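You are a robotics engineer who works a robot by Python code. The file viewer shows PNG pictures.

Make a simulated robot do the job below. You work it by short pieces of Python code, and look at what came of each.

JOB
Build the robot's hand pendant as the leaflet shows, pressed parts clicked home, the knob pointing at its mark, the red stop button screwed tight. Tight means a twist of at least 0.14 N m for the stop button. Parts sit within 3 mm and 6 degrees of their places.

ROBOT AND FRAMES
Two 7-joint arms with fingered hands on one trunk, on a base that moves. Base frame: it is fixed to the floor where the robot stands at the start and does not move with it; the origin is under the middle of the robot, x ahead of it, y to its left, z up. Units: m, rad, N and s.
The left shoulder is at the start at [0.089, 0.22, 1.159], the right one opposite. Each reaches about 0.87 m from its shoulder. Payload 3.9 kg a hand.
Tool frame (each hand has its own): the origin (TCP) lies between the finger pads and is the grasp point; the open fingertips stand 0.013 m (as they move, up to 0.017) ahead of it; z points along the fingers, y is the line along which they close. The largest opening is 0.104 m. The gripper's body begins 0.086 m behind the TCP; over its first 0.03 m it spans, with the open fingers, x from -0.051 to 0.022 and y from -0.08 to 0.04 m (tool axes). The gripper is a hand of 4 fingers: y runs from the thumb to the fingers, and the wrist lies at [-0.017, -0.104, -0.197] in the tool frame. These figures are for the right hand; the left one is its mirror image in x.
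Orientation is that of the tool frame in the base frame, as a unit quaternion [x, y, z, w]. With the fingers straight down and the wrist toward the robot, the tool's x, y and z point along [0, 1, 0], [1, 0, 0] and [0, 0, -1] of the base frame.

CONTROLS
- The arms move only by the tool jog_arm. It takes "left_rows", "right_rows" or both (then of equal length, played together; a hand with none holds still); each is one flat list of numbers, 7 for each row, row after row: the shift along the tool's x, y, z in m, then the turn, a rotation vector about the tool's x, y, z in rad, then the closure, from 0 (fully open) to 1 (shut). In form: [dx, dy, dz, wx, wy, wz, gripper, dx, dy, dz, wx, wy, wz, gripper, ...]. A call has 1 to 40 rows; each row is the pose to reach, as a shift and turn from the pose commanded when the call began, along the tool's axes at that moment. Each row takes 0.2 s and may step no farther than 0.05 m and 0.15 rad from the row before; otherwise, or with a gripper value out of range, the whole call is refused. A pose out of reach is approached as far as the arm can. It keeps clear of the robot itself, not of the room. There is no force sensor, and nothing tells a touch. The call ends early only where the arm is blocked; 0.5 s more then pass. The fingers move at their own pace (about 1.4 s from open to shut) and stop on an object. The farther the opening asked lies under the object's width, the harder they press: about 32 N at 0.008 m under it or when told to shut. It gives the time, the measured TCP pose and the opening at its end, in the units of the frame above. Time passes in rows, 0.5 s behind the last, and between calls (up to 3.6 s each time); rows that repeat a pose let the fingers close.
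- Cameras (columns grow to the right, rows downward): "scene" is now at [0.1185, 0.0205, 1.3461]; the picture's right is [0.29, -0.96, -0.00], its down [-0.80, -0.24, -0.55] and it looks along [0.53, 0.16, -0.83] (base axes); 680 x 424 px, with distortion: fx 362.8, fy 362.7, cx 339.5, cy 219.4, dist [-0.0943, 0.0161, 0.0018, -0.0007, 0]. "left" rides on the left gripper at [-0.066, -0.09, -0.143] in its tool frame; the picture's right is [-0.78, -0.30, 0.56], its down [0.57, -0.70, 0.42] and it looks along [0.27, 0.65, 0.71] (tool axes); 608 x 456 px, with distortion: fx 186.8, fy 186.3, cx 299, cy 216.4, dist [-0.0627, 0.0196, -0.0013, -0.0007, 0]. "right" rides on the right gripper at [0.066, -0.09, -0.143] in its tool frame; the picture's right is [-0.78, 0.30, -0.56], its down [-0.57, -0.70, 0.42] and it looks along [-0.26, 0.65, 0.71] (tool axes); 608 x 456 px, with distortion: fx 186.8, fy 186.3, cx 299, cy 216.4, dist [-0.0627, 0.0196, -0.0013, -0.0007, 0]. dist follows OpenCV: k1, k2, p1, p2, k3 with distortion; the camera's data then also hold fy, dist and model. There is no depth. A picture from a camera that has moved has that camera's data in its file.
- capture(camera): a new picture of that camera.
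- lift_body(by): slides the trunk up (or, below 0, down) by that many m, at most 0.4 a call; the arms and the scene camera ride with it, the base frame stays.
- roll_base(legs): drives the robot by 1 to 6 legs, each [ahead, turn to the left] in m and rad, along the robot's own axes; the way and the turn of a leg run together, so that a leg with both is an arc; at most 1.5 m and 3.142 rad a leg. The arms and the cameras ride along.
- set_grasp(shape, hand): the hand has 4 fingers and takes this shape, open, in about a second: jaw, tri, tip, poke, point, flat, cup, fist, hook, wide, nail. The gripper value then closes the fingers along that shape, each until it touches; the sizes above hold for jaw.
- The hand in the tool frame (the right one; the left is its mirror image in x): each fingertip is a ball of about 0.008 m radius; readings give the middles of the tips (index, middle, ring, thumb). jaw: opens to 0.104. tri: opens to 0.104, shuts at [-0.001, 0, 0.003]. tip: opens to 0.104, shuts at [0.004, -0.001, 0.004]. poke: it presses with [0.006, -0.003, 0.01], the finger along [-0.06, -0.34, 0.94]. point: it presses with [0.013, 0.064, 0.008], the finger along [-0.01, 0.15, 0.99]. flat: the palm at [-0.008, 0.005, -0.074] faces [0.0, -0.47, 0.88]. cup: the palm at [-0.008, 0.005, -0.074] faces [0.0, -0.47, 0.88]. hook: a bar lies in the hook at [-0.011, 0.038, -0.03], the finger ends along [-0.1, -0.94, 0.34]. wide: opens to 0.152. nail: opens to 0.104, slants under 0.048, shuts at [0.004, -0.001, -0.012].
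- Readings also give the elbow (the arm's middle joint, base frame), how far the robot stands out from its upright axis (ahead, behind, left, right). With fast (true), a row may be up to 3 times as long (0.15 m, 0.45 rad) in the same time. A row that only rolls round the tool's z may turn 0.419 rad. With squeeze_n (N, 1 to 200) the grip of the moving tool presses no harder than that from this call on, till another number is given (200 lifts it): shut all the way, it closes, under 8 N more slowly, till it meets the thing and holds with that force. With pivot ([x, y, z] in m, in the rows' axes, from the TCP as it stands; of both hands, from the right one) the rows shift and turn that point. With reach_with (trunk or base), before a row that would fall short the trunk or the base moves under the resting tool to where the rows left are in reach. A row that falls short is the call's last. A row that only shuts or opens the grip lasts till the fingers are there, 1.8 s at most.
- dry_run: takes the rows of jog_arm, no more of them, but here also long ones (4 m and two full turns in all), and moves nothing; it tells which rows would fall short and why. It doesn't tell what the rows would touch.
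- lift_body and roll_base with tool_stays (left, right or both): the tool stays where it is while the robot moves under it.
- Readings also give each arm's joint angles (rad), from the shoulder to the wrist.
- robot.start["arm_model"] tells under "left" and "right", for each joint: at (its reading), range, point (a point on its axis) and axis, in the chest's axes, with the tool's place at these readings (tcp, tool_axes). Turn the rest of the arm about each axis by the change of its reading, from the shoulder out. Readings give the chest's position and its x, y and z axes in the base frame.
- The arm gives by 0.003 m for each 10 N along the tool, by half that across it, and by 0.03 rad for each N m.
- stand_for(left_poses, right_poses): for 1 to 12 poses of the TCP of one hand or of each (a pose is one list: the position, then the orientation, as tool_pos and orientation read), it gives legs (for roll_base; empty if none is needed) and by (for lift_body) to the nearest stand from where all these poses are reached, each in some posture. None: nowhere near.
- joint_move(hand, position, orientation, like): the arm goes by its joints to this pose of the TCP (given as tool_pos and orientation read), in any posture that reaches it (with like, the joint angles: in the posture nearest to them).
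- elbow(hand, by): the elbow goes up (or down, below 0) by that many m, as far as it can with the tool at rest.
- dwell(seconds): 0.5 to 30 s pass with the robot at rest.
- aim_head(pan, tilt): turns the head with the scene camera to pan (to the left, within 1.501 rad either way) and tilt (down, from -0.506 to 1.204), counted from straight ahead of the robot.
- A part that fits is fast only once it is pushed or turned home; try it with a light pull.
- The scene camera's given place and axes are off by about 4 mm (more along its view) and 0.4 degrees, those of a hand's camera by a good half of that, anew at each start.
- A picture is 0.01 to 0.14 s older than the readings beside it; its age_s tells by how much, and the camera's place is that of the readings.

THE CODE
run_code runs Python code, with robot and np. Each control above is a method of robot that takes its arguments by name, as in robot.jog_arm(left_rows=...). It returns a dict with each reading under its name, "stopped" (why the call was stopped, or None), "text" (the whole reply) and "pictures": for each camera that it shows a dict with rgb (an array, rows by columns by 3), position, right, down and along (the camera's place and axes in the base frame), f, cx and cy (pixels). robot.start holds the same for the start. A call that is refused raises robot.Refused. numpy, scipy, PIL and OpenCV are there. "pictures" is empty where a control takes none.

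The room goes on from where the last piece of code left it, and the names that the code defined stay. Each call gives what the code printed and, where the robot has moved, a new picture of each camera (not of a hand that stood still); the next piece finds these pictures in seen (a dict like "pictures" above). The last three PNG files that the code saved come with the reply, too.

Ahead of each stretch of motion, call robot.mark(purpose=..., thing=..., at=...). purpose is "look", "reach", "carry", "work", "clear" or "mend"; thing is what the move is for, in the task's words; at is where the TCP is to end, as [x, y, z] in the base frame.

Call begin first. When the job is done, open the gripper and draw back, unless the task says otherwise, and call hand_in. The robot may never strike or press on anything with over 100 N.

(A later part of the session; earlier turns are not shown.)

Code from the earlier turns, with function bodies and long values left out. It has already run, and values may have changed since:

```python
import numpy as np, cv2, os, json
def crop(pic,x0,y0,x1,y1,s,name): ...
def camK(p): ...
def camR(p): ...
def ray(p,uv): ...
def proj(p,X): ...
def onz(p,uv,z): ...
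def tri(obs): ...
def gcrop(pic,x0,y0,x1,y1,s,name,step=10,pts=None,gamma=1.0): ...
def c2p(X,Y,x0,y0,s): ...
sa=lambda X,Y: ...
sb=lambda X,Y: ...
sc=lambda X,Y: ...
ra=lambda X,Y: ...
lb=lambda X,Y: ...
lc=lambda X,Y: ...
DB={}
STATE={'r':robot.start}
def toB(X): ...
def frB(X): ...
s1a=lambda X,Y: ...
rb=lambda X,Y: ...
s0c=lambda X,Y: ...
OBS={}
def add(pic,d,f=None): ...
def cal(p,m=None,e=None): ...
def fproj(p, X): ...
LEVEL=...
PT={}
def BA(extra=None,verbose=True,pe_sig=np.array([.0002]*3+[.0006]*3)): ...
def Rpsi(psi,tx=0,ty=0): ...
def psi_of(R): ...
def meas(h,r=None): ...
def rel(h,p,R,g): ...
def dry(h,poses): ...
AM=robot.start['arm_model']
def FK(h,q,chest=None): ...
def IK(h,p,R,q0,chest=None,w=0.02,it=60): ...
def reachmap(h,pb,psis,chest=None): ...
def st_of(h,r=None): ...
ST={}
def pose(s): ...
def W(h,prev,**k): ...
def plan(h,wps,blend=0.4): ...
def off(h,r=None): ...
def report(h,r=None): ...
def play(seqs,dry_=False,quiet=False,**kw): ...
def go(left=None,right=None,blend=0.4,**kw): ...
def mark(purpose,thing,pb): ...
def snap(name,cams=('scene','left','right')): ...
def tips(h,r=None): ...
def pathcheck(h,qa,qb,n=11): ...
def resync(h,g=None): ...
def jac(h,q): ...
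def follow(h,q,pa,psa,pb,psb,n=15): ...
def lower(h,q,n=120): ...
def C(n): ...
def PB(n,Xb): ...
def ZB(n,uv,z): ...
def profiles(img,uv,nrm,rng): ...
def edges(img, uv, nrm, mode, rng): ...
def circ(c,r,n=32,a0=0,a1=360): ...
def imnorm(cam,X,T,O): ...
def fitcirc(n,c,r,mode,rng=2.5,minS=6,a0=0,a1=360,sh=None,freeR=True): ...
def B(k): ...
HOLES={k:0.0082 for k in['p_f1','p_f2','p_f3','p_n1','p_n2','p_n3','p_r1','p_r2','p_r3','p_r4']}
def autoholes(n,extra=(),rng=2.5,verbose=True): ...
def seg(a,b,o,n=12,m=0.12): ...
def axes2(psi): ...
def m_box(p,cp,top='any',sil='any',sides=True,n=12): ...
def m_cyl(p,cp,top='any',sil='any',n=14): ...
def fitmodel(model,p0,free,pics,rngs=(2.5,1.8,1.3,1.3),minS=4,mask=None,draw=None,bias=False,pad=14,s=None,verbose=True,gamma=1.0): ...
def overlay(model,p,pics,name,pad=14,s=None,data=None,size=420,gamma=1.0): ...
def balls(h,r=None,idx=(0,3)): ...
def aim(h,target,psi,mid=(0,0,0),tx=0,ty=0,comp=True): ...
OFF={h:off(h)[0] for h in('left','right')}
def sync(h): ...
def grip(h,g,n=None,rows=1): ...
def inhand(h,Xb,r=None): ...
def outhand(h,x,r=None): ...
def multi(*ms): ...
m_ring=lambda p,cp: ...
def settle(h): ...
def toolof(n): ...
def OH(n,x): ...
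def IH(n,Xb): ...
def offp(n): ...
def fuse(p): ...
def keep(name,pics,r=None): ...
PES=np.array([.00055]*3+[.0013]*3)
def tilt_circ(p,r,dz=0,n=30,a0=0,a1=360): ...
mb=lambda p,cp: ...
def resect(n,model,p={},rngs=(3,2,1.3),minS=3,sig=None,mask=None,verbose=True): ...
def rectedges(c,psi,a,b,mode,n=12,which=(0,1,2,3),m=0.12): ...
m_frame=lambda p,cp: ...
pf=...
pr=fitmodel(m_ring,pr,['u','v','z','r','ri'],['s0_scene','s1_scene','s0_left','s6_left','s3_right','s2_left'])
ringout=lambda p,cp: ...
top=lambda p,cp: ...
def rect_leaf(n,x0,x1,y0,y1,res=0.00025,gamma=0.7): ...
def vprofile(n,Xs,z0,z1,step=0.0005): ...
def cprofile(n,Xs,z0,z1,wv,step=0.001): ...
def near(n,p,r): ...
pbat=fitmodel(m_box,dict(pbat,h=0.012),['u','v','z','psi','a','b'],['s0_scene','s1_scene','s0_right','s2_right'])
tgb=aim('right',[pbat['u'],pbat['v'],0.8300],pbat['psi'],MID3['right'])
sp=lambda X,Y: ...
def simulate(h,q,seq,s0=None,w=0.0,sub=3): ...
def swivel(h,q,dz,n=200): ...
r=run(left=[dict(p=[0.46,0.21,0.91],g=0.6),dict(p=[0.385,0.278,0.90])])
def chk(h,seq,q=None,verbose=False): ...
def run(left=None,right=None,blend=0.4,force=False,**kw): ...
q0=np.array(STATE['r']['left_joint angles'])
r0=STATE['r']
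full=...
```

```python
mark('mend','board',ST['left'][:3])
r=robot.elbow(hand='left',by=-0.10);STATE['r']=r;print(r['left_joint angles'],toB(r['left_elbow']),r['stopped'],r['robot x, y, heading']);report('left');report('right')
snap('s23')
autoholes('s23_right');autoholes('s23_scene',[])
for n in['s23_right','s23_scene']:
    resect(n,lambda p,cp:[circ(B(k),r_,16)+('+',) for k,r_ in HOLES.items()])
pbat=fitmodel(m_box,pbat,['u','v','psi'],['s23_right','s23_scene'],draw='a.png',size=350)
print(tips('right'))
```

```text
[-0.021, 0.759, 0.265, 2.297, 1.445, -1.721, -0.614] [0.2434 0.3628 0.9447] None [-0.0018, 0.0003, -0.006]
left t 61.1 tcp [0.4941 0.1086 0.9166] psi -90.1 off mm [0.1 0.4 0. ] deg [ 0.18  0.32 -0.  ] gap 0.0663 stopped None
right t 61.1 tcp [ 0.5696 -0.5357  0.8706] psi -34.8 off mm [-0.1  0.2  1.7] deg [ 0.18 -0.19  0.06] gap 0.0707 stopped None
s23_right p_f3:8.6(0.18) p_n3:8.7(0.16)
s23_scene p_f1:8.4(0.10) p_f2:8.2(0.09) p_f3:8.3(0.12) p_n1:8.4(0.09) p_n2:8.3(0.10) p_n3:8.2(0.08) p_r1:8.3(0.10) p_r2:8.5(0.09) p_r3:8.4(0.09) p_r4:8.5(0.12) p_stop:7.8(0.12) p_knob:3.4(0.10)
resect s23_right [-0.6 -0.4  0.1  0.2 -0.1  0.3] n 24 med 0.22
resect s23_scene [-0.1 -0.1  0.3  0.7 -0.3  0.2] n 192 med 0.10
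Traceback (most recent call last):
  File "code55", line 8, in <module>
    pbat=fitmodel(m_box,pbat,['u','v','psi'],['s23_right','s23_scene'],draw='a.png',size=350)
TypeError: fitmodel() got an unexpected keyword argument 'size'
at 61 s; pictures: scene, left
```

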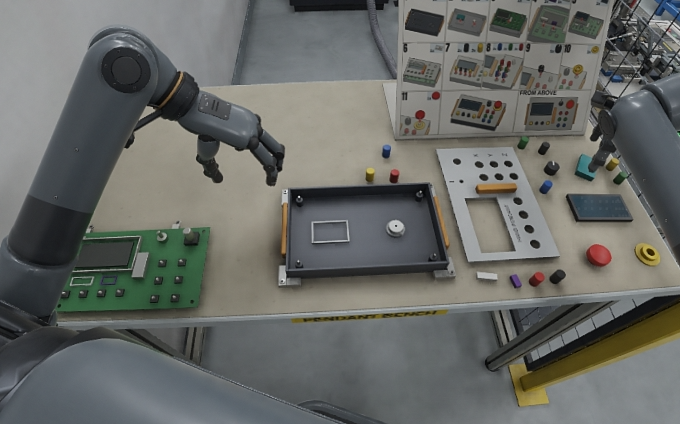

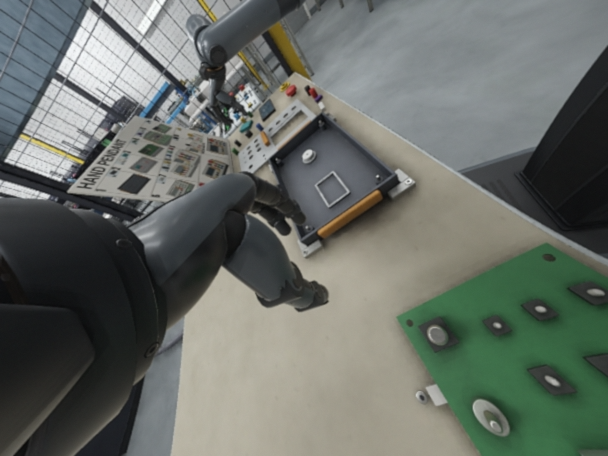

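```python
p2=fitmodel(m_box,pbat,['u','v','psi'],['s23_right','s23_scene'])
OFF['right']=np.array([0.0004,0.0,0.0015])
tgb=aim('right',[pbat['u'],pbat['v'],0.8303],pbat['psi'],[0,-0.0005,0.0036])
mark('reach','battery',tgb)
r=run(right=[dict(p=tgb,v=0.06)],blend=0.3);print(tips('right')[[0,1,3]]);snap('s24',('right','scene'))
overlay(multi((m_box,pbat),(balls('right',idx=(0,1,3)),{})),{},['s24_right','s24_scene'],'a.png',pad=10,gamma=0.7,size=500)
```

```text
{'u': 568.2, 'v': -536.0, 'z': 831.8, 'psi': -35.17, 'a': 54.8, 'b': 34.3, 'h': 12.0} med 0.20 n [66, 39]
right t 62.4 tcp [ 0.5684 -0.5365  0.8344] psi -34.8 off mm [0.1 0.4 2. ] deg [ 0.18 -0.19  0.06] gap 0.0707 stopped None
[[ 0.6088 -0.5515  0.8302]
 [ 0.5973 -0.5698  0.8299]
 [ 0.5328 -0.5116  0.8317]]
at 62 s; pictures: scene, right, a.png
```

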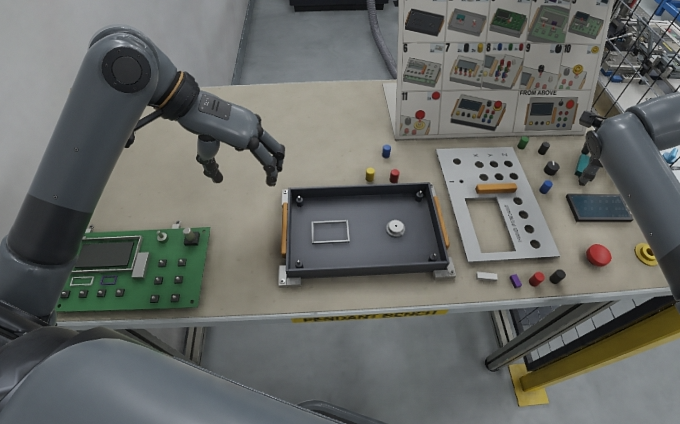

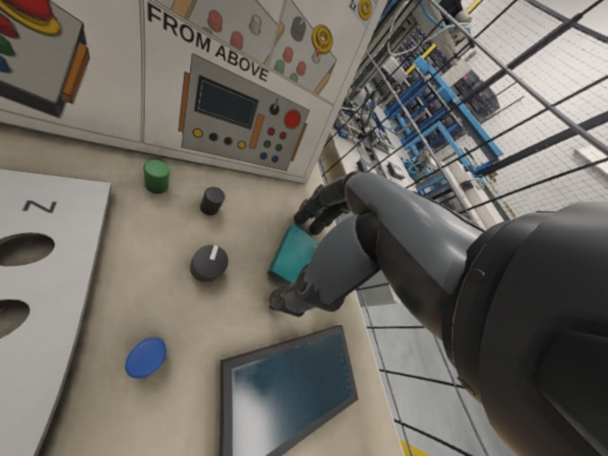

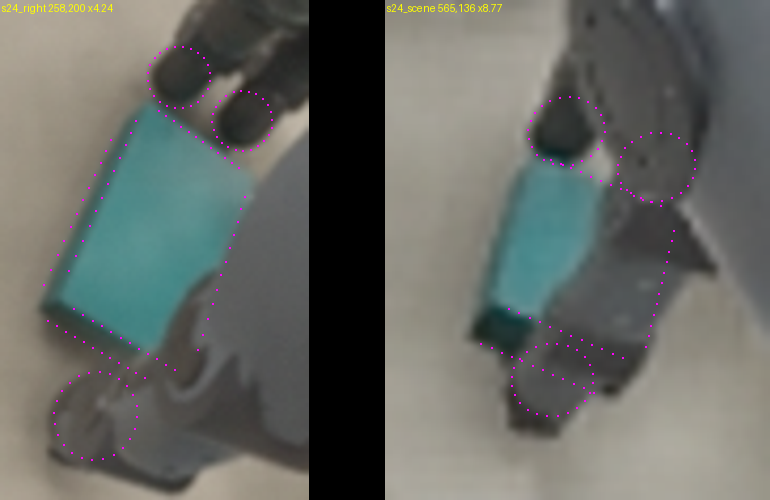

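```python
r=grip('right',1.0,15);snap('s25',('right','scene'))
pb0=fitmodel(m_box,pbat,['u','v','psi'],['s25_right'])
hbat=IH('s25_right',[pb0['u'],pb0['v'],0.8324]);dpsi_bat=pb0['psi']-psi_of(toolof('s25_right')[1]);print(hbat,dpsi_bat)
mark('carry','battery',ST['right'][:3]+[0,0,0.08])
c0=np.array(STATE['r']['chest position'])
r=robot.lift_body(by=0.08);STATE['r']=r;print(np.array(r['chest position'])-c0,r['stopped'])
for h in ST:ST[h][2]+=0.08;report(h)
```

```text
right t 63.7 tcp [ 0.5685 -0.5362  0.8342] psi -34.8 off mm [0.2 0.7 1.8] deg [ 0.18 -0.19  0.06] gap 0.0499 stopped None
[[ 10.5  32.4   3.9]
 [-10.8  32.3   3.8]
 [-30.1  -6.9 -55.8]
 [  0.5 -35.1   2.5]]
{'u': 566.6, 'v': -536.8, 'z': 831.8, 'psi': -34.26, 'a': 54.8, 'b': 34.3, 'h': 12.0} med 0.22 n [51]
[-0.0012 -0.002   0.0017] 0.5932562381590429
[0.0005 0.0002 0.0795] None
left t 65.2 tcp [0.4955 0.1085 0.9967] psi -90.1 off mm [1.6 0.2 0.1] deg [ 0.31  0.41 -0.  ] gap 0.0663 stopped None
right t 65.2 tcp [ 0.5696 -0.5376  0.9133] psi -34.8 off mm [ 1.3 -0.7  0.9] deg [ 0.18 -0.19  0.06] gap 0.0484 stopped None
at 65 s; pictures: scene, right, left
```

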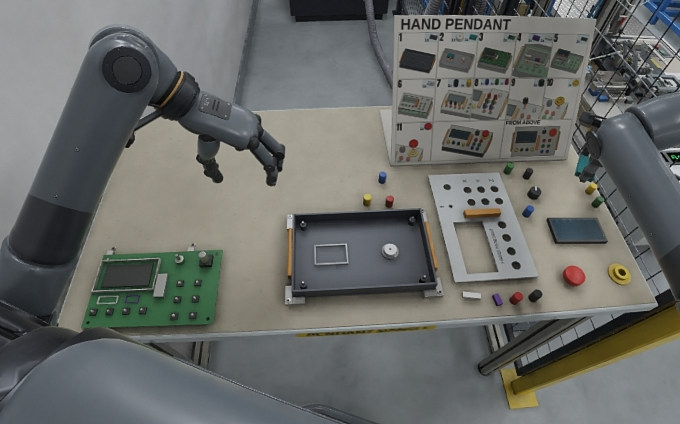

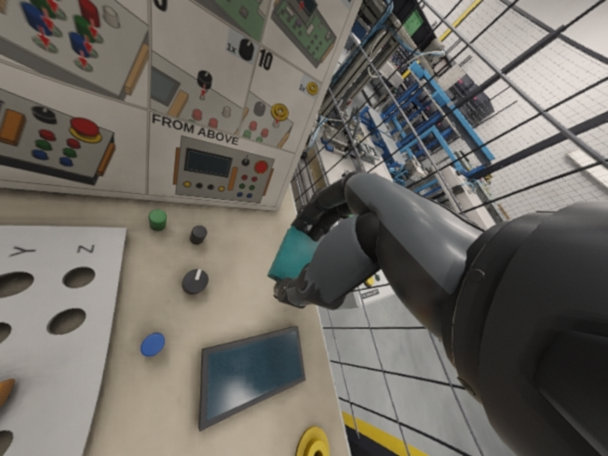

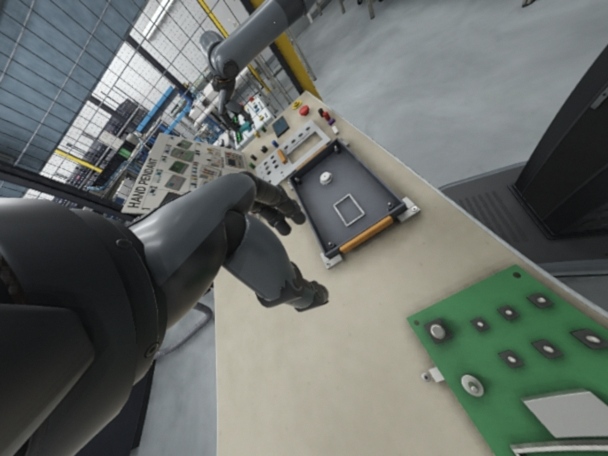

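```python
snap('s26')
OFF['right']=np.array([0.0005,-0.0005,0.001]);OFF['left']=np.array([0.0008,0.0004,0.0])
tg=aim('right',[pf['u'],pf['v'],0.8460],90.0,hbat)
wr=[dict(p=[0.46,-0.12,0.90],psi=75),dict(p=tg+[0,-0.005,0.035],psi=90),dict(p=tg,v=0.06)]
wl=[dict(p=[0.46,0.21,0.95]),dict(p=[0.39,0.275,0.91],g=0.6)]
chk('right',plan('right',wr),verbose=True);chk('left',plan('left',wl),verbose=True)
mark('carry','battery',tg)
r=run(left=wl,right=wr);snap('s27')
def held(h,n,x,dpsi,base):
    p,R=toolof(n);c=toB(p+R@x);return dict(base,u=c[0],v=c[1],z=c[2],psi=psi_of(R)+dpsi)
pb1=held('right','s27_right',hbat,dpsi_bat,pbat);print(pb1)
overlay(multi((m_box,pb1),(m_frame,pf)),{},['s27_right','s27_scene','s27_left'],'a.png',pad=10,gamma=0.6,size=500)
```

```text
right {'wall': 0.454, 'fence': 0.053, 'elbow_bench': 0.119, 'j6': -1.226, 'lim': 0.607} end q [ 0.8   0.32 -1.08  1.68  1.25 -1.18 -0.69] elbow [ 0.19 -0.35  1.05]
left {'wall': 0.046, 'fence': 0.708, 'elbow_bench': 0.1, 'j6': -1.766, 'lim': 0.167} end q [-0.61  0.54  0.66  2.35  1.51 -1.77 -1.17] elbow [0.06 0.38 1.03]
left t 69.9 tcp [0.3909 0.2764 0.9127] psi -90.2 off mm [0.9 1.4 2.7] deg [ 0.27  0.18 -0.11] gap 0.0423 stopped None
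right t 69.9 tcp [ 0.4385 -0.0168  0.8494] psi 89.9 off mm [-0.7  0.3  2.7] deg [-0.02 -0.11 -0.08] gap 0.048 stopped None
{'u': np.float64(0.4398055812193975), 'v': np.float64(-0.018959391479932423), 'z': np.float64(0.8483483133139158), 'psi': np.float64(90.5346452428047), 'a': np.float64(0.05477191506386927), 'b': np.float64(0.03431054828758382), 'h': 0.012}
at 70 s; pictures: scene, right, left, a.png
```

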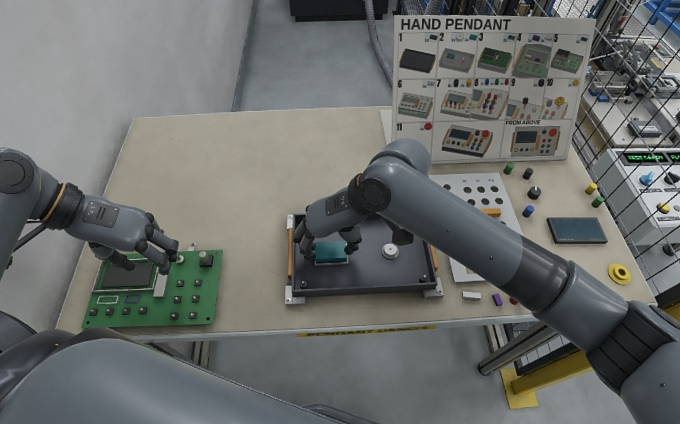

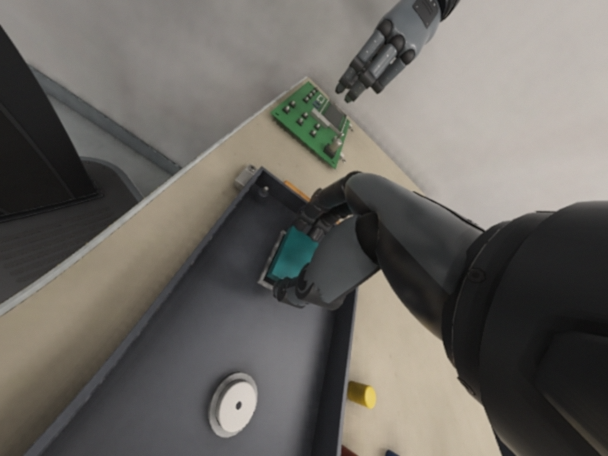

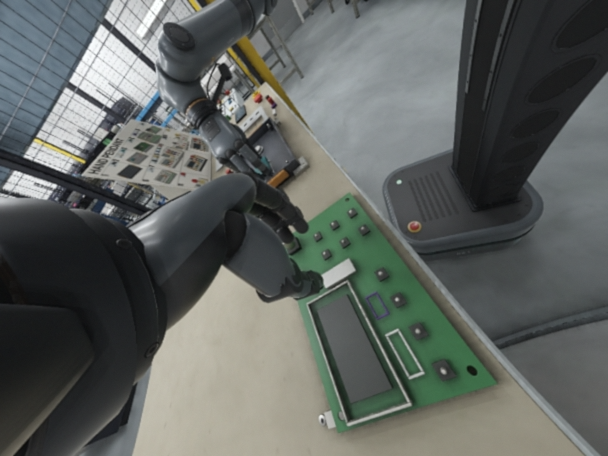

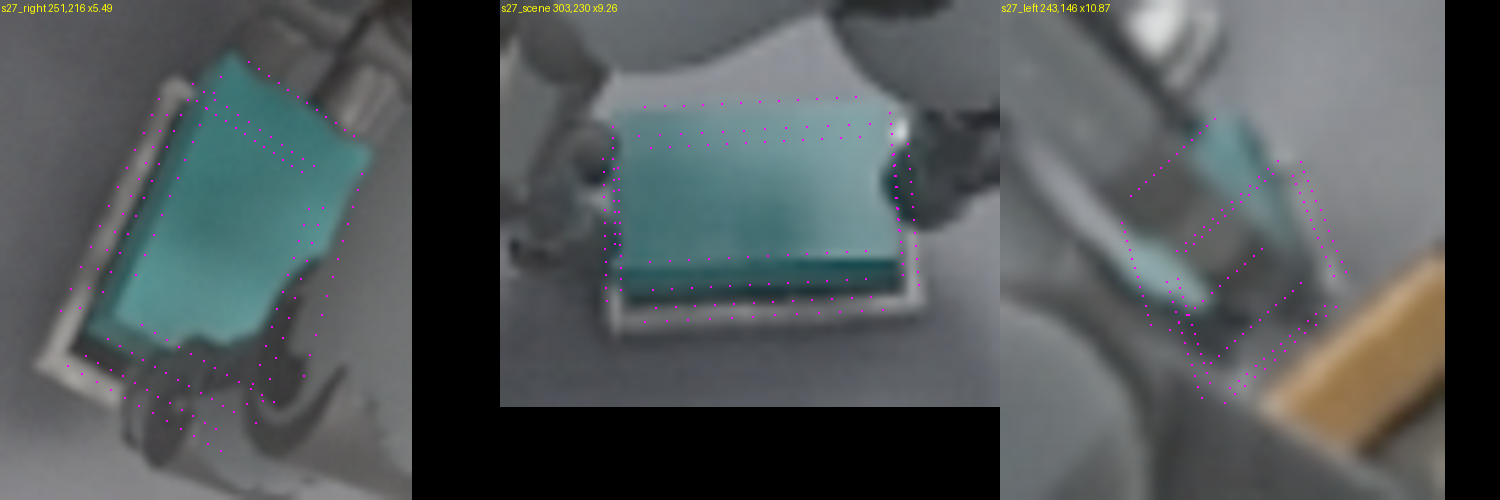

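```python
m_rim=lambda p,cp:rectedges([p['u'],p['v'],p['z']],p['psi'],p['a'],p['b'],'any',n=20,m=0.05)
c=np.mean([B('pin%d'%i) for i in(1,2,3,4)],0);print(c)
X,e=tri([(C('s0_scene'),sb(178,335)),(C('s0_left'),lc(273,637))]);print(toB(X))
X,e=tri([(C('s0_scene'),sb(1150,755)),(C('s0_left'),lc(1120,490))]);print(toB(X))
def holesm(p,cp):return [circ(B(k),r_,16)+('+',) for k,r_ in HOLES.items()]
fr_sub=lambda which:(lambda p,cp:rectedges([pf['u'],pf['v'],pf['z']],pf['psi'],pf['a'],pf['b'],'-',which=which))
ringm=lambda a0,a1:(lambda p,cp:[circ([pr['u'],pr['v'],pr['z']],pr['r'],24,a0,a1)+('-',)])
resect('s26_scene',multi((holesm,{}),(m_frame,pf),(ringm(100,260),{})))
resect('s27_scene',multi((lambda p,cp:[circ(B(k),HOLES[k],16)+('+',) for k in('p_f1','p_f2','p_f3','p_n2','p_n3','p_stop')],{}),(fr_sub((2,)),{}),(ringm(100,260),{})))
buztop=lambda p,cp:[circ([pr['u'],pr['v'],0.8363],0.012,24)+('-',)]
resect('s27_right',multi((fr_sub((2,)),{}),(lambda p,cp:[seg([pf['u']-0.02,pf['v']-pf['b']/2,pf['z']],[pf['u']-0.008,pf['v']-pf['b']/2,pf['z']],[0,-1,0],8)+('-',)],{}),(ringm(100,300),{}),(buztop,{})))
TEAL=[1,-.5,-.5]
mbt=lambda p,cp:rectedges([p['u'],p['v'],p['z']],p['psi'],0.055,0.035,'any',n=14)
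pb1=fitmodel(lambda p,cp:m_box(p,cp),dict(pb1,a=0.055,b=0.035),['u','v','z','psi'],['s27_right','s27_scene'])
overlay(multi((m_box,pb1),(m_frame,pf),(buztop,{})),{},['s27_right','s27_scene'],'a.png',pad=6,gamma=0.6,size=800)
```

```text
[ 0.4411 -0.075   0.846 ]
[0.5178 0.0495 0.8506]
[ 0.3624 -0.1994  0.8495]
resect s26_scene [-0.5  0.5 -0.4  0.8  0.4 -1. ] n 312 med 0.10
resect s27_scene [-0.3  0.  -0.5  0.5  0.1  0.2] n 132 med 0.10
resect s27_right [ 0.1 -3.  -0.9  0.5  4.2  0.9] n 67 med 0.19
{'u': 437.3, 'v': -18.3, 'z': 851.4, 'psi': 91.09, 'a': 55.0, 'b': 35.0, 'h': 12.0} med 0.31 n [51, 50]
at 70 s; pictures: a.png
```

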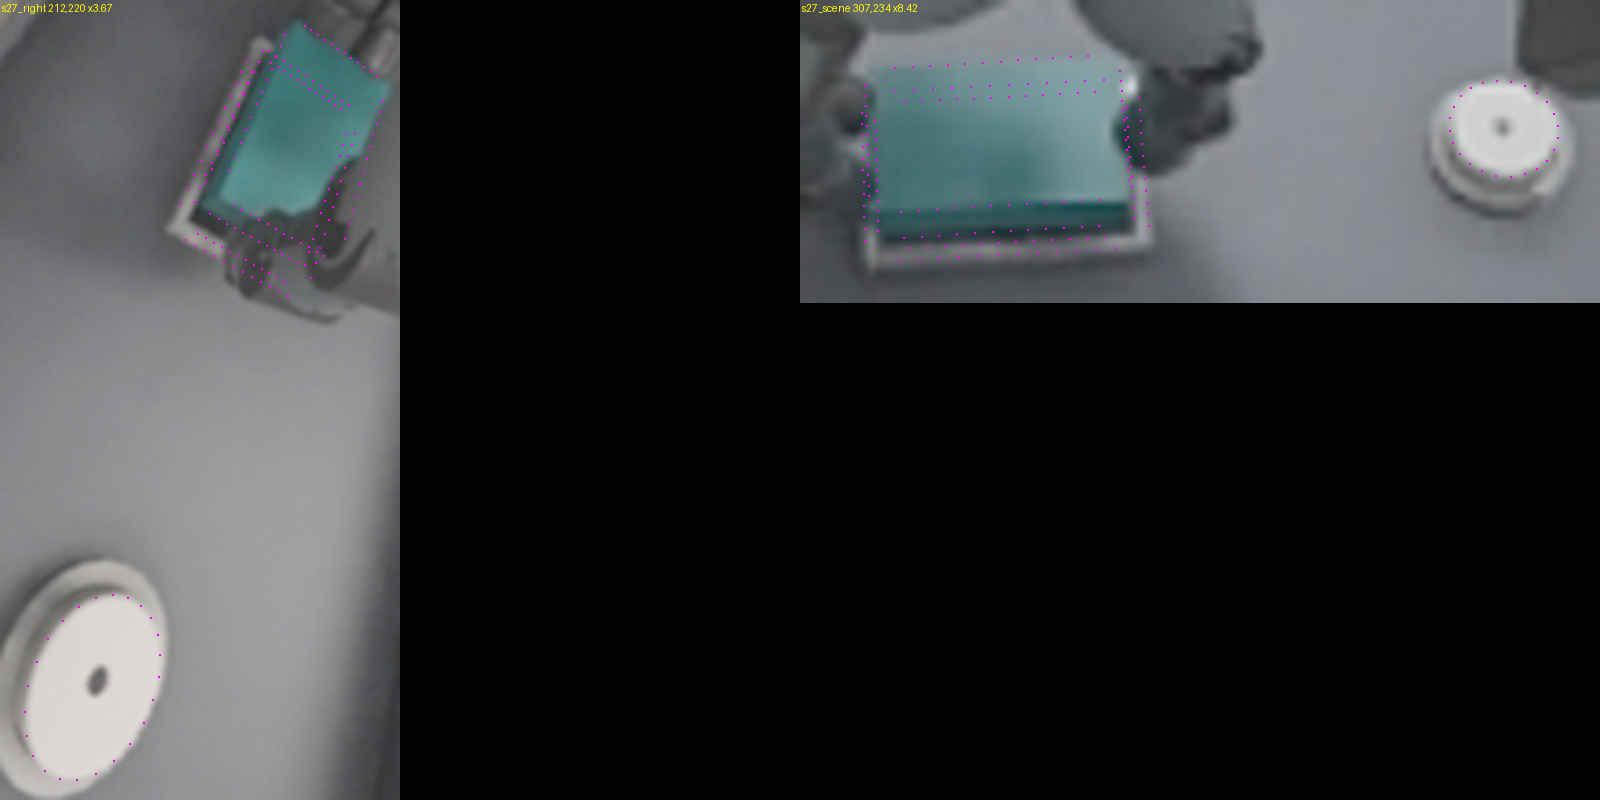

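```python
gcrop(DB['s27_left'],285,185,505,440,5.5,'a.png',step=20)
gcrop(DB['s26_scene'],75,238,230,335,9,'b.png',step=20)
gcrop(DB['s27_right'],225,70,365,215,8,'c.png',step=20)
```

```text
at 70 s; pictures: a.png, b.png, c.png
```

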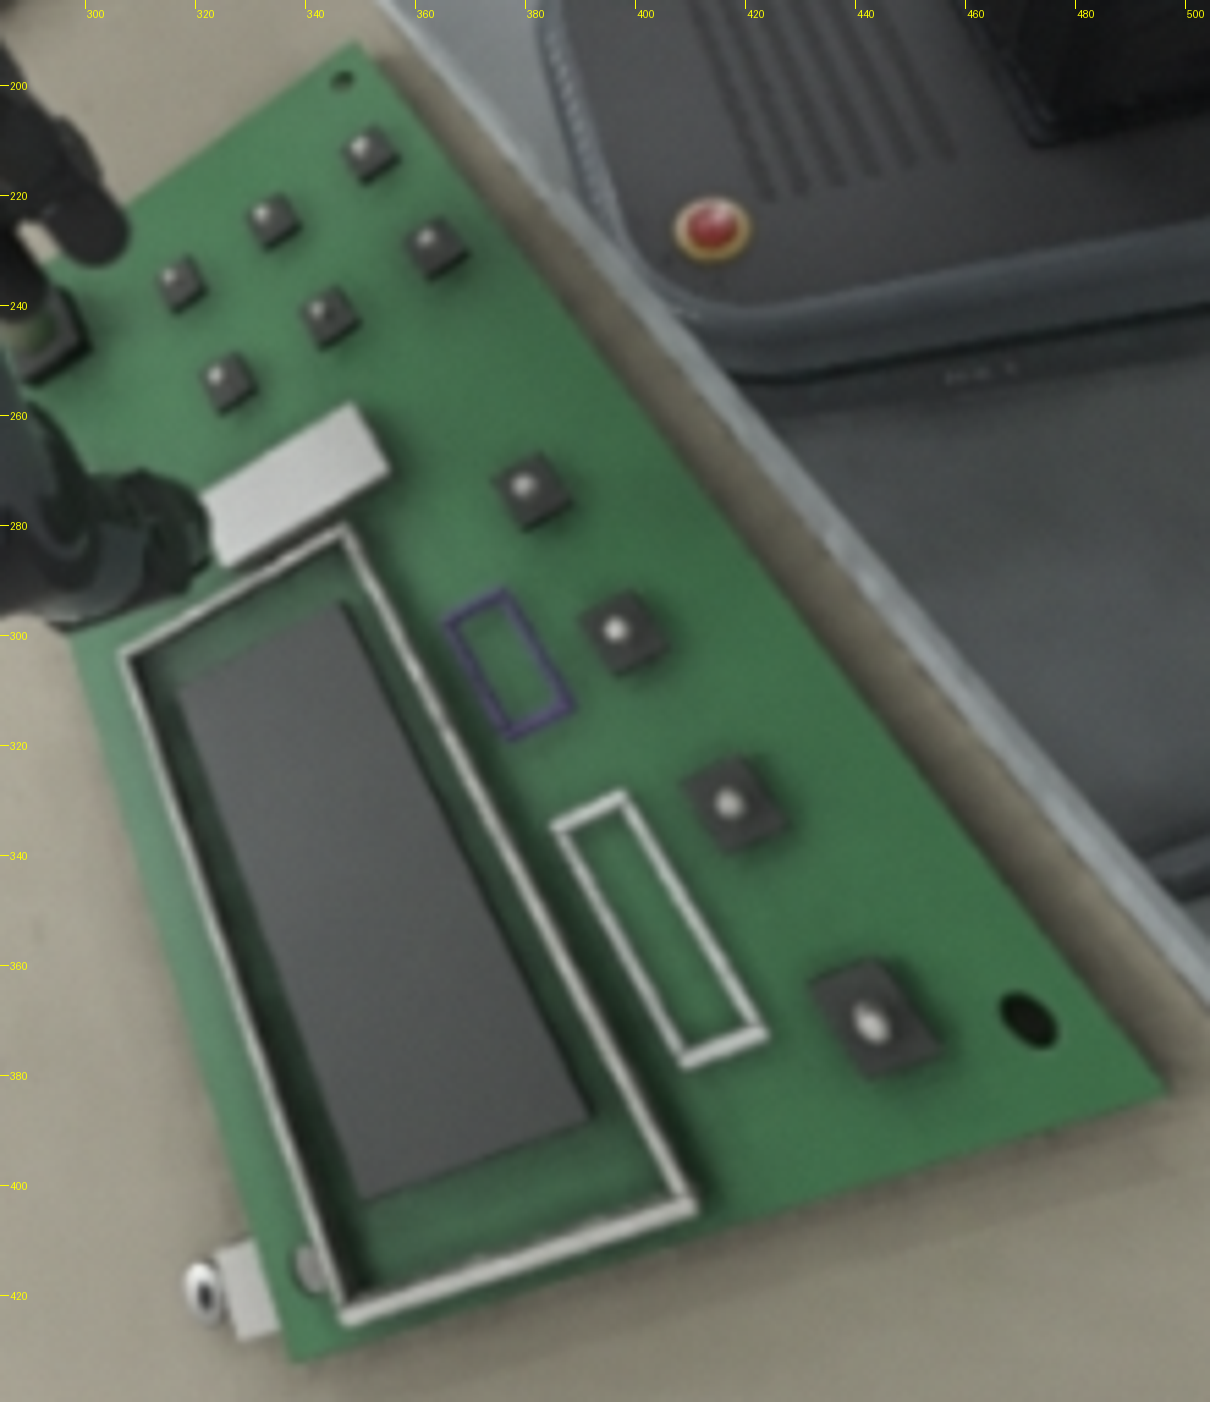

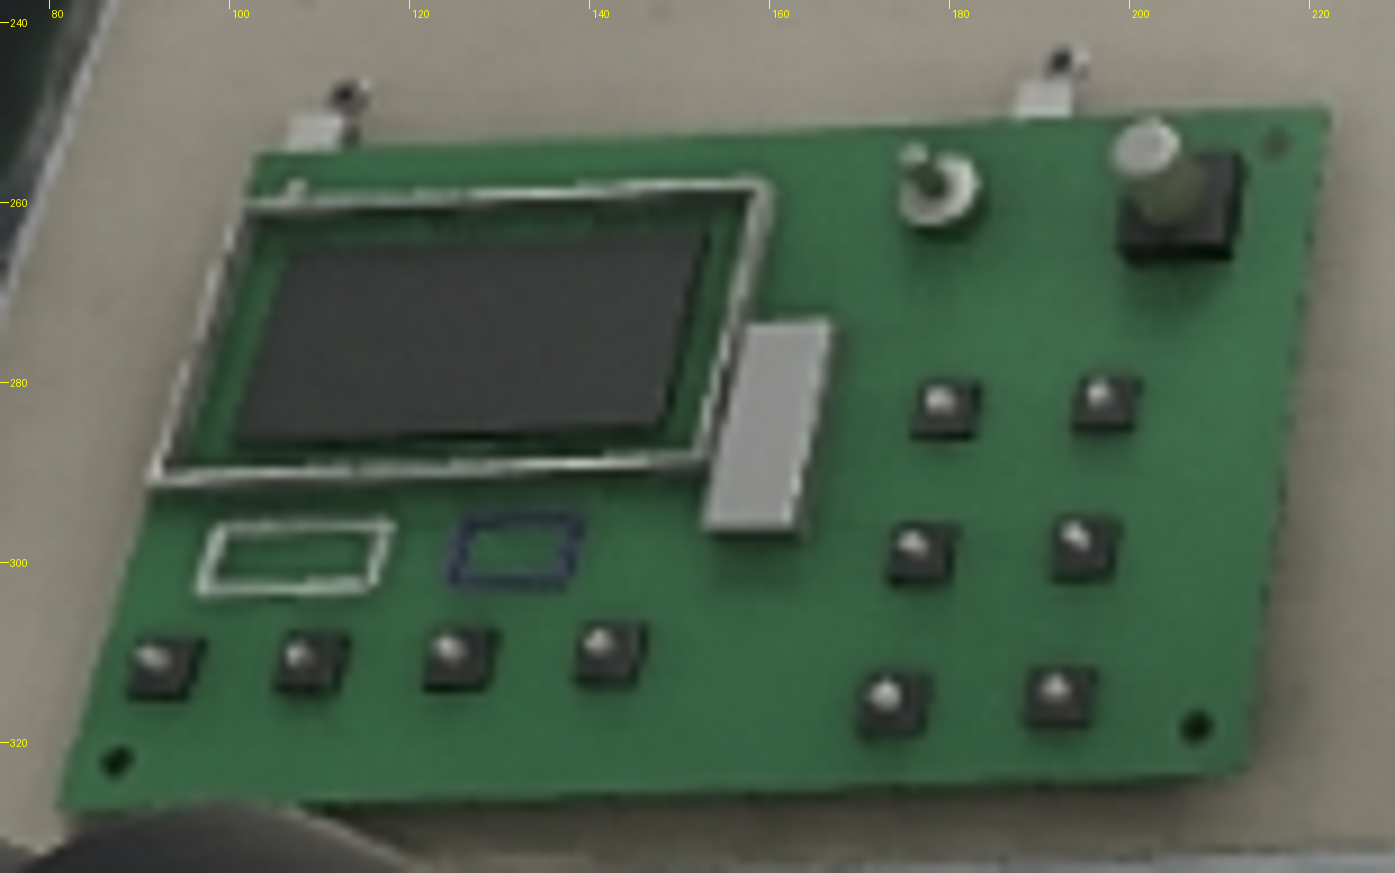

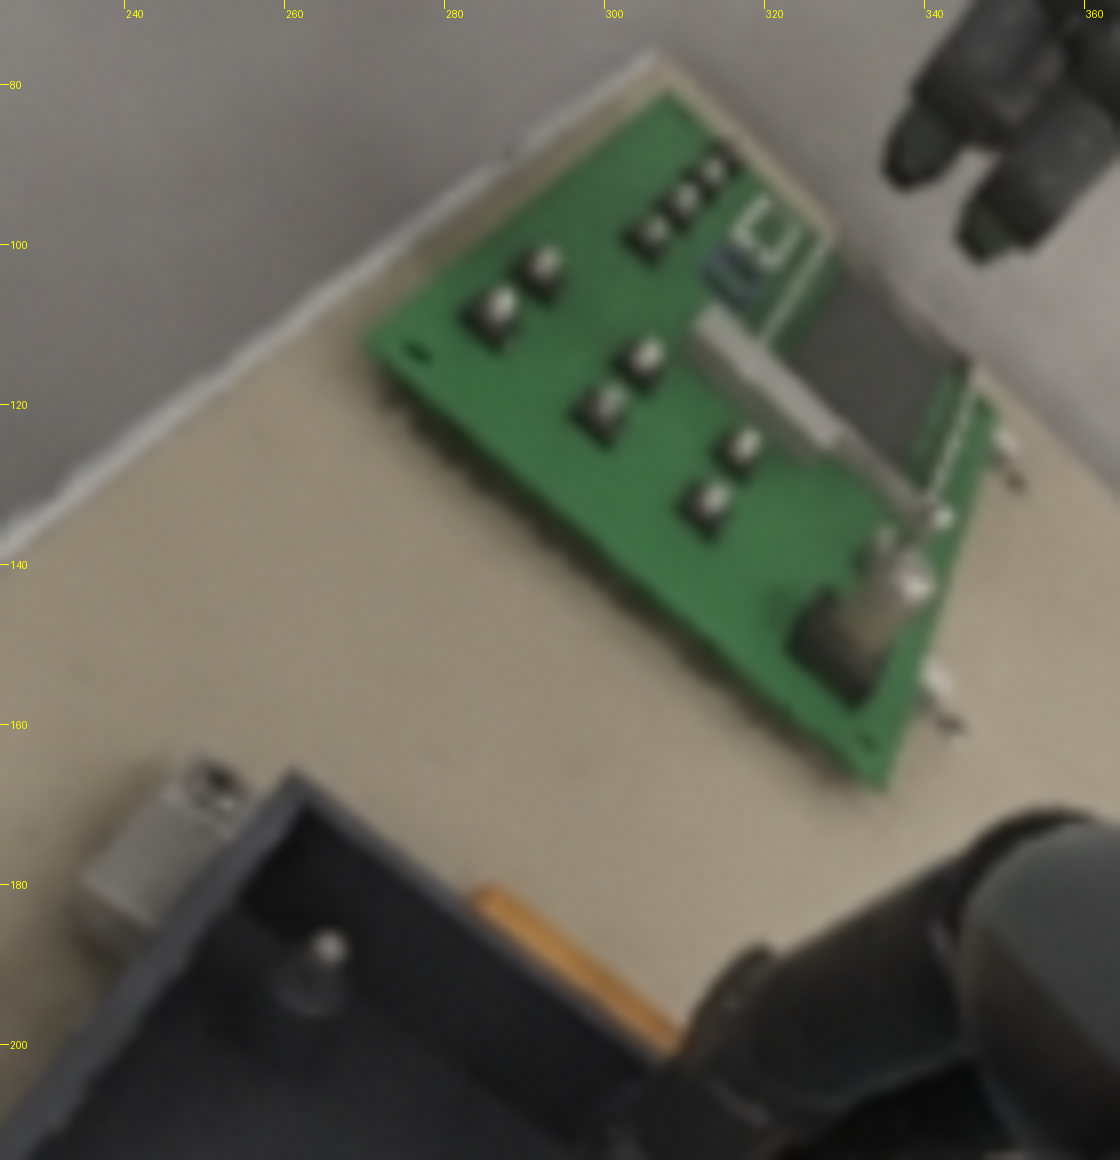

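```python
OBS['h_fr']=OBS.pop('pcbhole');OBS['c_fr']=OBS.pop('pcbcorner')
add('s27_left',dict(s_f3=(361,149),s_f2=(263,215),s_f1=(171,278),s_n3=(426,242),s_n2=(319,311),s_n1=(217,376),s_r1=(522,485),s_r2=(615,630),s_r3=(729,803),s_r4=(871,1023),h_nr=(342,81),h_nl=(1028,1020),c_nr=(354,40),c_nl=(1171,1095),c_fl=(294,1362),
 g_nr=(352,403),g_nl=(391,467),g_fl=(226,568),f_nr=(341,530),f_fr=(125,655),f_fl=(347,1316),f_nl=(687,1203),w_nr=(621,797),w_fr=(560,826),w_fl=(688,1061),w_nl=(760,1030),q_nr=(503,595),q_fr=(449,623),q_fl=(512,734),q_nl=(569,708),k_nr=(340,598),k_fr=(178,688),k_fl=(362,1201),k_nl=(589,1113)),lambda X,Y:c2p(X,Y,285,185,5.5))
add('s26_scene',dict(s_f1=(1099,394),s_f2=(1076,536),s_f3=(1056,688),s_n1=(940,401),s_n2=(913,544),s_n3=(886,694),s_r1=(599,642),s_r2=(450,648),s_r3=(300,654),s_r4=(153,658),h_nr=(1197,727),h_nl=(117,762),h_fr=(1274,145),c_nr=(1249,770),c_nl=(55,810),c_fl=(255,152),c_fr=(1332,104),
 g_nr=(793,526),g_nl=(703,528),g_fl=(750,324),g_fr=(832,319),f_nr=(702,459),f_fr=(760,185),f_fl=(243,206),f_nl=(155,479),w_nr=(374,584),w_fr=(388,525),w_fl=(220,529),w_nl=(203,588),q_nr=(565,582),q_fr=(578,519),q_fl=(466,521),q_nl=(452,583),k_nr=(661,423),k_fr=(706,229),k_fl=(290,247),k_nl=(233,439),pot=(914,156),stud=(1146,145)),lambda X,Y:c2p(X,Y,75,238,9))
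add('s27_right',dict(s_f3=(501,301),s_n3=(546,263),s_f2=(610,402),s_n2=(649,354),s_f1=(714,494),s_n1=(746,440),s_r1=(656,232),s_r2=(689,197),s_r3=(715,169),h_nr=(417,352),h_fr=(868,742),c_nr=(362,340),c_fr=(886,790),c_nl=(670,89),pin4=(329,945),stud=(912,575),pot=(938,516)),lambda X,Y:c2p(X,Y,225,70,8))
add('s0_scene',dict(s_f1=(793,364),s_f2=(770,485),s_f3=(747,614),s_n1=(650,374),s_n2=(624,495),s_n3=(599,625),s_r1=(352,588),s_r2=(220,598),h_nr=(875,644),c_nr=(918,682),stud=(826,146),pot=(626,162),g_fl=(484,309),g_fr=(559,306),g_nr=(522,482),g_nl=(444,485)),sc)
SW=['s_f1','s_f2','s_f3','s_n1','s_n2','s_n3','s_r1','s_r2','s_r3','s_r4']
LEVEL+=[SW,['h_nr','h_nl','h_fr','c_nr','c_nl','c_fl','c_fr']]+[[a+'_'+b for b in('nr','nl','fr','fl')] for a in'gfwqk']
def blob(n,uv,sign=1,rad=3,sg=1.0,search=3):
    img=np.asarray(DB[n]['rgb'],np.float32).mean(2)*sign
    x,y=int(round(uv[0])),int(round(uv[1]));R_=search+8
    if x<R_ or y<R_ or x>=img.shape[1]-R_ or y>=img.shape[0]-R_:return None
    P=cv2.resize(img[y-R_:y+R_+1,x-R_:x+R_+1],None,fx=8,fy=8,interpolation=cv2.INTER_CUBIC)
    D=cv2.GaussianBlur(P,(0,0),sg*8)-cv2.GaussianBlur(P,(0,0),sg*8*2);D2=D[64:-64,64:-64]
    j,i=np.unravel_index(D2.argmax(),D2.shape)
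    if min(i,j)<3 or max(i,j)>D2.shape[0]-4:return None
    return np.array([(i+64+.5)/8-.5+x-R_,(j+64+.5)/8-.5+y-R_]),D2.max()
PT['buzzT']=frB([pr['u'],pr['v'],0.8366])
def addblobs(n,keys,sign,sg=1.0,mins=3):
    out=[]
    for k in keys:
        uv=PB(n,B(k))[0];b=blob(n,uv,sign,sg=sg)
        if b and b[1]>mins:OBS.setdefault(k,{})[n]=b[0];out.append('%s%s'%(k,np.round(b[0]-uv,1)))
    print(n,*out)
for n in['s19_left','s19_scene','s20_scene','s23_scene','s26_scene','s27_scene','s26_left','s23_left']:addblobs(n,['buzzT'],-1,0.8,1.5)
addblobs('s27_right',['buzzT'],-1,2.0)
for n in['s26_scene','s27_scene','s26_right','s24_right']:
    if n!='s27_scene':autoholes(n,verbose=False)
for k in('p_f1','p_f2','p_f3','p_n2','p_n3','p_stop'):OBS[k]['s27_scene']=fitcirc('s27_scene',B(k),HOLES[k],'+')[0]
for n in['s26_scene','s23_scene']:addblobs(n,['pin1','pin2','pin3','pin4'],1,0.8)
names,sd=BA(pe_sig=PES,verbose=False)
for n in['s26_left','s23_left']:addblobs(n,['s_f1','s_f2','s_n1'],1,1.3);addblobs(n,['h_nr','h_fr'],-1,2.2,1)
addblobs('s27_scene',SW[:6]+SW[6:],1,0.8)
names,sd=BA(pe_sig=PES)
for k in names:
    if k[:2] in('s_','h_','c_','g_','f_','w_','q_','k_') or k in('pot','stud','buzzT','ring','pin1','pin2','pin3','pin4','rect1','rect3'):print(k,np.round(B(k)*1e3,1),end='; ')
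```

```text
s19_left buzzT[ 0.1 -0.2]
s19_scene buzzT[-0.2  0.1]
s20_scene buzzT[ 0.2 -0.1]
s23_scene buzzT[-0.  -0.3]
s26_scene buzzT[-0.2 -0.1]
s27_scene buzzT[-0.2 -0. ]
s26_left
s23_left
s27_right buzzT[ 0.1 -0.3]
s26_scene pin1[-0.2  0. ] pin2[-0.2  0.2] pin3[0.1 0.1] pin4[-0.3 -0.4]
s23_scene pin1[-0.1 -0.3] pin2[ 0.2 -0.3] pin3[ 0.3 -0.1] pin4[-0.5 -0.6]
s26_left s_f1[-0.2  0.3] s_f2[-0.1  0.1] s_n1[-0.3  0.5]
s26_left h_nr[ 0.3 -0.2] h_fr[-1.1 -0.2]
s23_left s_f1[0.2 0.8] s_f2[1.1 0.3] s_n1[1.7 2.3]
s23_left h_nr[2.  0.6] h_fr[-0.4 -0.1]
s27_scene s_f1[-0.2 -0.3] s_f2[-0.2 -0.3] s_f3[-0.1 -0.1] s_n1[ 0.  -0.3] s_n2[ 0.2 -0.2] s_n3[0.1 0.1] s_r1[-0.4 -0.3] s_r2[0.3 0.3] s_r3[-0.2 -0.5] s_r4[-0.  -0.5]
scene mm [-1.3363 -1.3511  5.7278] mrad [3.4274 1.9192 1.9046] sd [0.8 1.  1.  1.1 1.1 1. ]
left mm [ 0.9759  0.7777 -1.8912] mrad [ 0.1242 -2.6647  1.6175] sd [0.8 0.6 0.9 1.1 1.1 1. ]
right mm [-0.7796  0.9119  1.2969] mrad [-0.9527 -2.5239  0.2372] sd [0.7 0.7 0.9 1.1 1.2 1.1]
s0_left 47 rms 0.19 [ 0.28 -0.33  0.05 -1.02 -0.91  0.05] [('d4', array([0.1, 0.8]))]
s0_right 42 rms 0.26 [ 0.22  0.14 -0.28 -1.2   0.52  0.47] [('d1', array([-0.8, -0.2])), ('blue1', array([ 0.1, -0.8])), ('black2', array([-0.1, -0.8]))]
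s0_scene 70 rms 0.20 [-0.11 -0.05 -0.03 -0.02  0.07 -0.07] [('d4', array([ 0.8, -0.4]))]
s19_left 1 rms 0.03 [ 0.18  0.05 -0.01 -0.05  0.18 -0.03] []
s19_scene 1 rms 0.02 [ 0.07 -0.02  0.02  0.08  0.25 -0.07] []
s1_scene 39 rms 0.22 [ 0.12  0.05 -0.01 -0.13  0.09  1.61] [('p_c4', array([-0.7,  0.5]))]
s20_right 8 rms 0.05 [-0.18 -0.09 -0.11 -0.2  -0.2   0.12] []
s20_scene 13 rms 0.06 [-0.07  0.01  0.01  0.29 -0.13  0.21] []
s23_left 5 rms 0.16 [ 0.25 -0.01  0.48 -0.07 -0.59 -0.59] []
s23_right 2 rms 0.03 [ 0.18 -0.28  0.3   0.21  0.38  0.22] []
s23_scene 17 rms 0.09 [-0.04  0.08  0.32  0.27 -0.12 -0.31] []
s26_left 5 rms 0.18 [ 0.4   0.07  0.13 -0.21  0.21 -0.19] []
s26_right 2 rms 0.05 [-0.3  -0.03 -0.24 -0.04 -0.48  0.1 ] []
s26_scene 56 rms 0.16 [-0.03 -0.09 -0.3  -0.04 -0.01 -0.31] []
s27_left 34 rms 0.14 [-0.42 -0.47 -0.39  0.86 -0.09  0.46] []
s27_right 18 rms 0.20 [ 0.04 -0.03  0.07  1.6  -0.49 -0.45] []
s27_scene 17 rms 0.16 [ 0.06 -0.06  0.05  0.03 -0.04 -0.45] []
s2_left 22 rms 0.16 [ 0.86  0.15 -0.31 -0.36  0.39 -0.82] []
s2_right 25 rms 0.13 [-0.02  0.67  0.54  0.1   0.48 -0.57] []
s3_left 13 rms 0.05 [-0.17  0.03 -0.25  0.31  0.07  0.13] []
s3_right 13 rms 0.08 [ 0.2  -0.07 -0.04 -0.36  0.13  0.36] []
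s4_left 15 rms 0.11 [-0.18 -0.25  0.55 -0.5   0.6   1.51] []
s6_left 13 rms 0.05 [0.   0.44 0.38 0.13 0.03 0.55] []
s6_right 14 rms 0.05 [-0.21 -0.08 -0.12 -0.1  -0.81 -0.23] []
s6_scene 14 rms 0.06 [-0.03  0.04  0.   -0.26  0.02 -0.15] []
s7_left 13 rms 0.07 [-0.47  0.04 -0.23  0.51 -0.23 -0.4 ] []
s8_left 12 rms 0.06 [-0.49  0.32 -0.36  0.39 -0.18 -0.13] []
ring [ 441.8 -130.4  828.3]; rect1 [460.4   8.9 828.8]; rect3 [421.7 -50.3 828.7]; pin1 [503.3  30.5 845.5]; pin2 [ 503.9 -180.8  845.7]; pin3 [ 380.3 -181.9  845.4]; pin4 [379.3  29.8 845.6]; h_fr [450.8 192.3 830. ]; c_fr [458.9 182.3 830. ]; s_f3 [332.6 217.7 836.9]; s_f2 [362.5 217.7 836.9]; s_f1 [392.3 217.8 836.9]; s_n3 [332.4 249.7 836.7]; s_n2 [362.3 249.9 836.8]; s_n1 [392.1 250.2 836.9]; s_r1 [344.2 307.7 836.9]; s_r2 [343.8 337.7 836.8]; s_r3 [343.5 368.1 836.9]; s_r4 [343.4 398.3 836.8]; h_nr [326.6 191.8 830. ]; h_nl [325.2 404.2 829.9]; c_nr [318.1 181.3 829.7]; c_nl [316.3 414.2 829.8]; c_fl [457.5 414.6 830. ]; g_nr [366.2 274.  838.2]; g_nl [365.8 291.4 838.4]; g_fl [409.6 292.1 838.3]; f_nr [382.  296.7 836.1]; f_fr [441.8 297.4 836.2]; f_fl [441.6 410.2 836.1]; f_nl [380.9 409.7 836.1]; w_nr [359.4 360.8 831.1]; w_fr [371.6 361.  831.1]; w_fl [371.5 396.1 831.1]; w_nl [359.  395.7 831.1]; q_nr [359.6 322.2 830.3]; q_fr [372.1 322.1 830.4]; q_fl [371.6 344.7 830.4]; q_nl [359.6 344.9 830.4]; k_nr [390.  308.2 833.4]; k_fr [433.3 308.6 833.4]; k_fl [433.1 398.4 833.4]; k_nl [389.5 397.5 833.4]; g_fr [409.9 274.8 838.3]; pot [438.9 258.9 851.6]; stud [435.2 208.7 858.3]; buzzT [ 442.2 -130.4  835.9];
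at 70 s; pictures: none, as the robot has not moved
```

```python
pr=fitmodel(m_ring,pr,['u','v','z'],['s0_scene','s1_scene','s0_left','s6_left','s3_right','s2_left'])
m_fr2=lambda p,cp:rectedges([p['u'],p['v'],p['z']],p['psi'],p['a']-p['w'],p['b']-p['w'],'ridge')
pf=fitmodel(m_fr2,dict(pf,z=pr['z']),['u','v','psi','a','b'],['s0_scene','s1_scene','s0_left','s6_scene','s20_scene','s23_scene','s26_scene'])
resect('s25_right',lambda p,cp:[circ([B(k)[0],B(k)[1],B(k)[2]],0.0075,16)+('any',) for k in('blue2','black1','green1')])
pb1=held('right','s27_right',hbat,dpsi_bat,dict(pbat,a=0.055,b=0.035));print(pb1)
for pics in(['s27_right'],['s27_scene']):fitmodel(m_box,dict(pb1,z=0.848),['u','v','psi'],pics)
mtop=lambda p,cp:rectedges([p['u'],p['v'],p['z']],p['psi'],0.055,0.035,'any',n=14)
for pics in(['s27_right'],['s27_scene']):fitmodel(mtop,dict(pb1,z=0.848),['u','v','psi'],pics)
pb2=fitmodel(mtop,dict(pb1,z=0.848),['u','v','z','psi'],['s27_right','s27_scene'])
overlay(multi((mtop,pb2),(m_fr2,pf)),{},['s27_right','s27_scene'],'a.png',pad=6,gamma=0.6,size=600)
```

```text
{'u': 441.8, 'v': -130.3, 'z': 828.4, 'r': 16.0, 'ri': 12.3} med 0.10 n [64, 64, 64, 64, 64, 64]
{'u': 441.4, 'v': -20.5, 'z': 828.4, 'psi': 0.51, 'a': 42.1, 'b': 61.9, 'w': 3.0} med 0.10 n [48, 48, 48, 48, 48, 48, 48]
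resect s25_right [-0.9  0.4  0.4  0.2 -0.5  0.1] n 44 med 0.35
{'u': np.float64(0.4398055812193975), 'v': np.float64(-0.018959391479932423), 'z': np.float64(0.8483483133139158), 'psi': np.float64(90.5346452428047), 'a': 0.055, 'b': 0.035, 'h': 0.012}
{'u': 439.1, 'v': -19.3, 'z': 848.0, 'psi': 91.63, 'a': 55.0, 'b': 35.0, 'h': 12.0} med 0.42 n [50]
{'u': 439.3, 'v': -19.8, 'z': 848.0, 'psi': 90.52, 'a': 55.0, 'b': 35.0, 'h': 12.0} med 0.21 n [50]
{'u': 439.7, 'v': -19.3, 'z': 848.0, 'psi': 90.58, 'a': 55.0, 'b': 35.0, 'h': 12.0} med 0.14 n [38]
{'u': 439.4, 'v': -19.7, 'z': 848.0, 'psi': 90.47, 'a': 55.0, 'b': 35.0, 'h': 12.0} med 0.11 n [47]
{'u': 439.6, 'v': -19.3, 'z': 847.9, 'psi': 90.61, 'a': 55.0, 'b': 35.0, 'h': 12.0} med 0.19 n [40, 50]
at 70 s; pictures: a.png
```

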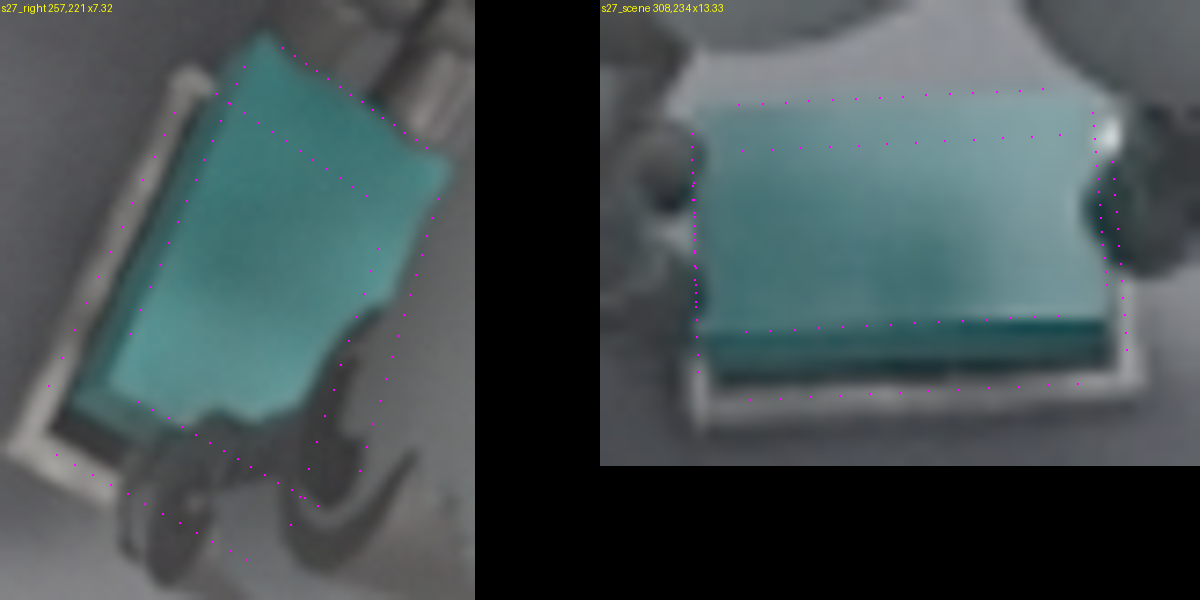

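```python
mark('carry','battery',ST['right'][:3]+[0.0018,-0.0011,-0.013])
r=go(right=[dict(d=[0.0018,-0.0011,-0.003],t=0.3),dict(d=[0,0,-0.0105],v=0.015)],blend=0.2);snap('s28',('right','scene'))
print(np.array(r['right_fingertips'])*1e3)
pb2=fitmodel(mtop,dict(pb2,u=pf['u'],v=pf['v'],z=0.836),['u','v','z','psi'],['s28_right','s28_scene'])
overlay(multi((mtop,pb2),(m_fr2,pf)),{},['s28_right','s28_scene'],'a.png',pad=6,gamma=0.6,size=500)
```

```text
right t 71.5 tcp [ 0.4399 -0.0184  0.839 ] psi 90.2 off mm [-1.1 -0.2  5.8] deg [ 0.41 -0.31  0.16] gap 0.0484 stopped None
[[  9.9  30.4   4.4]
 [-11.4  30.2   4.1]
 [-29.9  -4.2 -65.2]
 [  0.3 -35.7   3.7]]
{'u': 442.3, 'v': -20.3, 'z': 836.0, 'psi': 90.18, 'a': 55.0, 'b': 35.0, 'h': 12.0} med 0.20 n [37, 49]
at 71 s; pictures: scene, right, a.png
```

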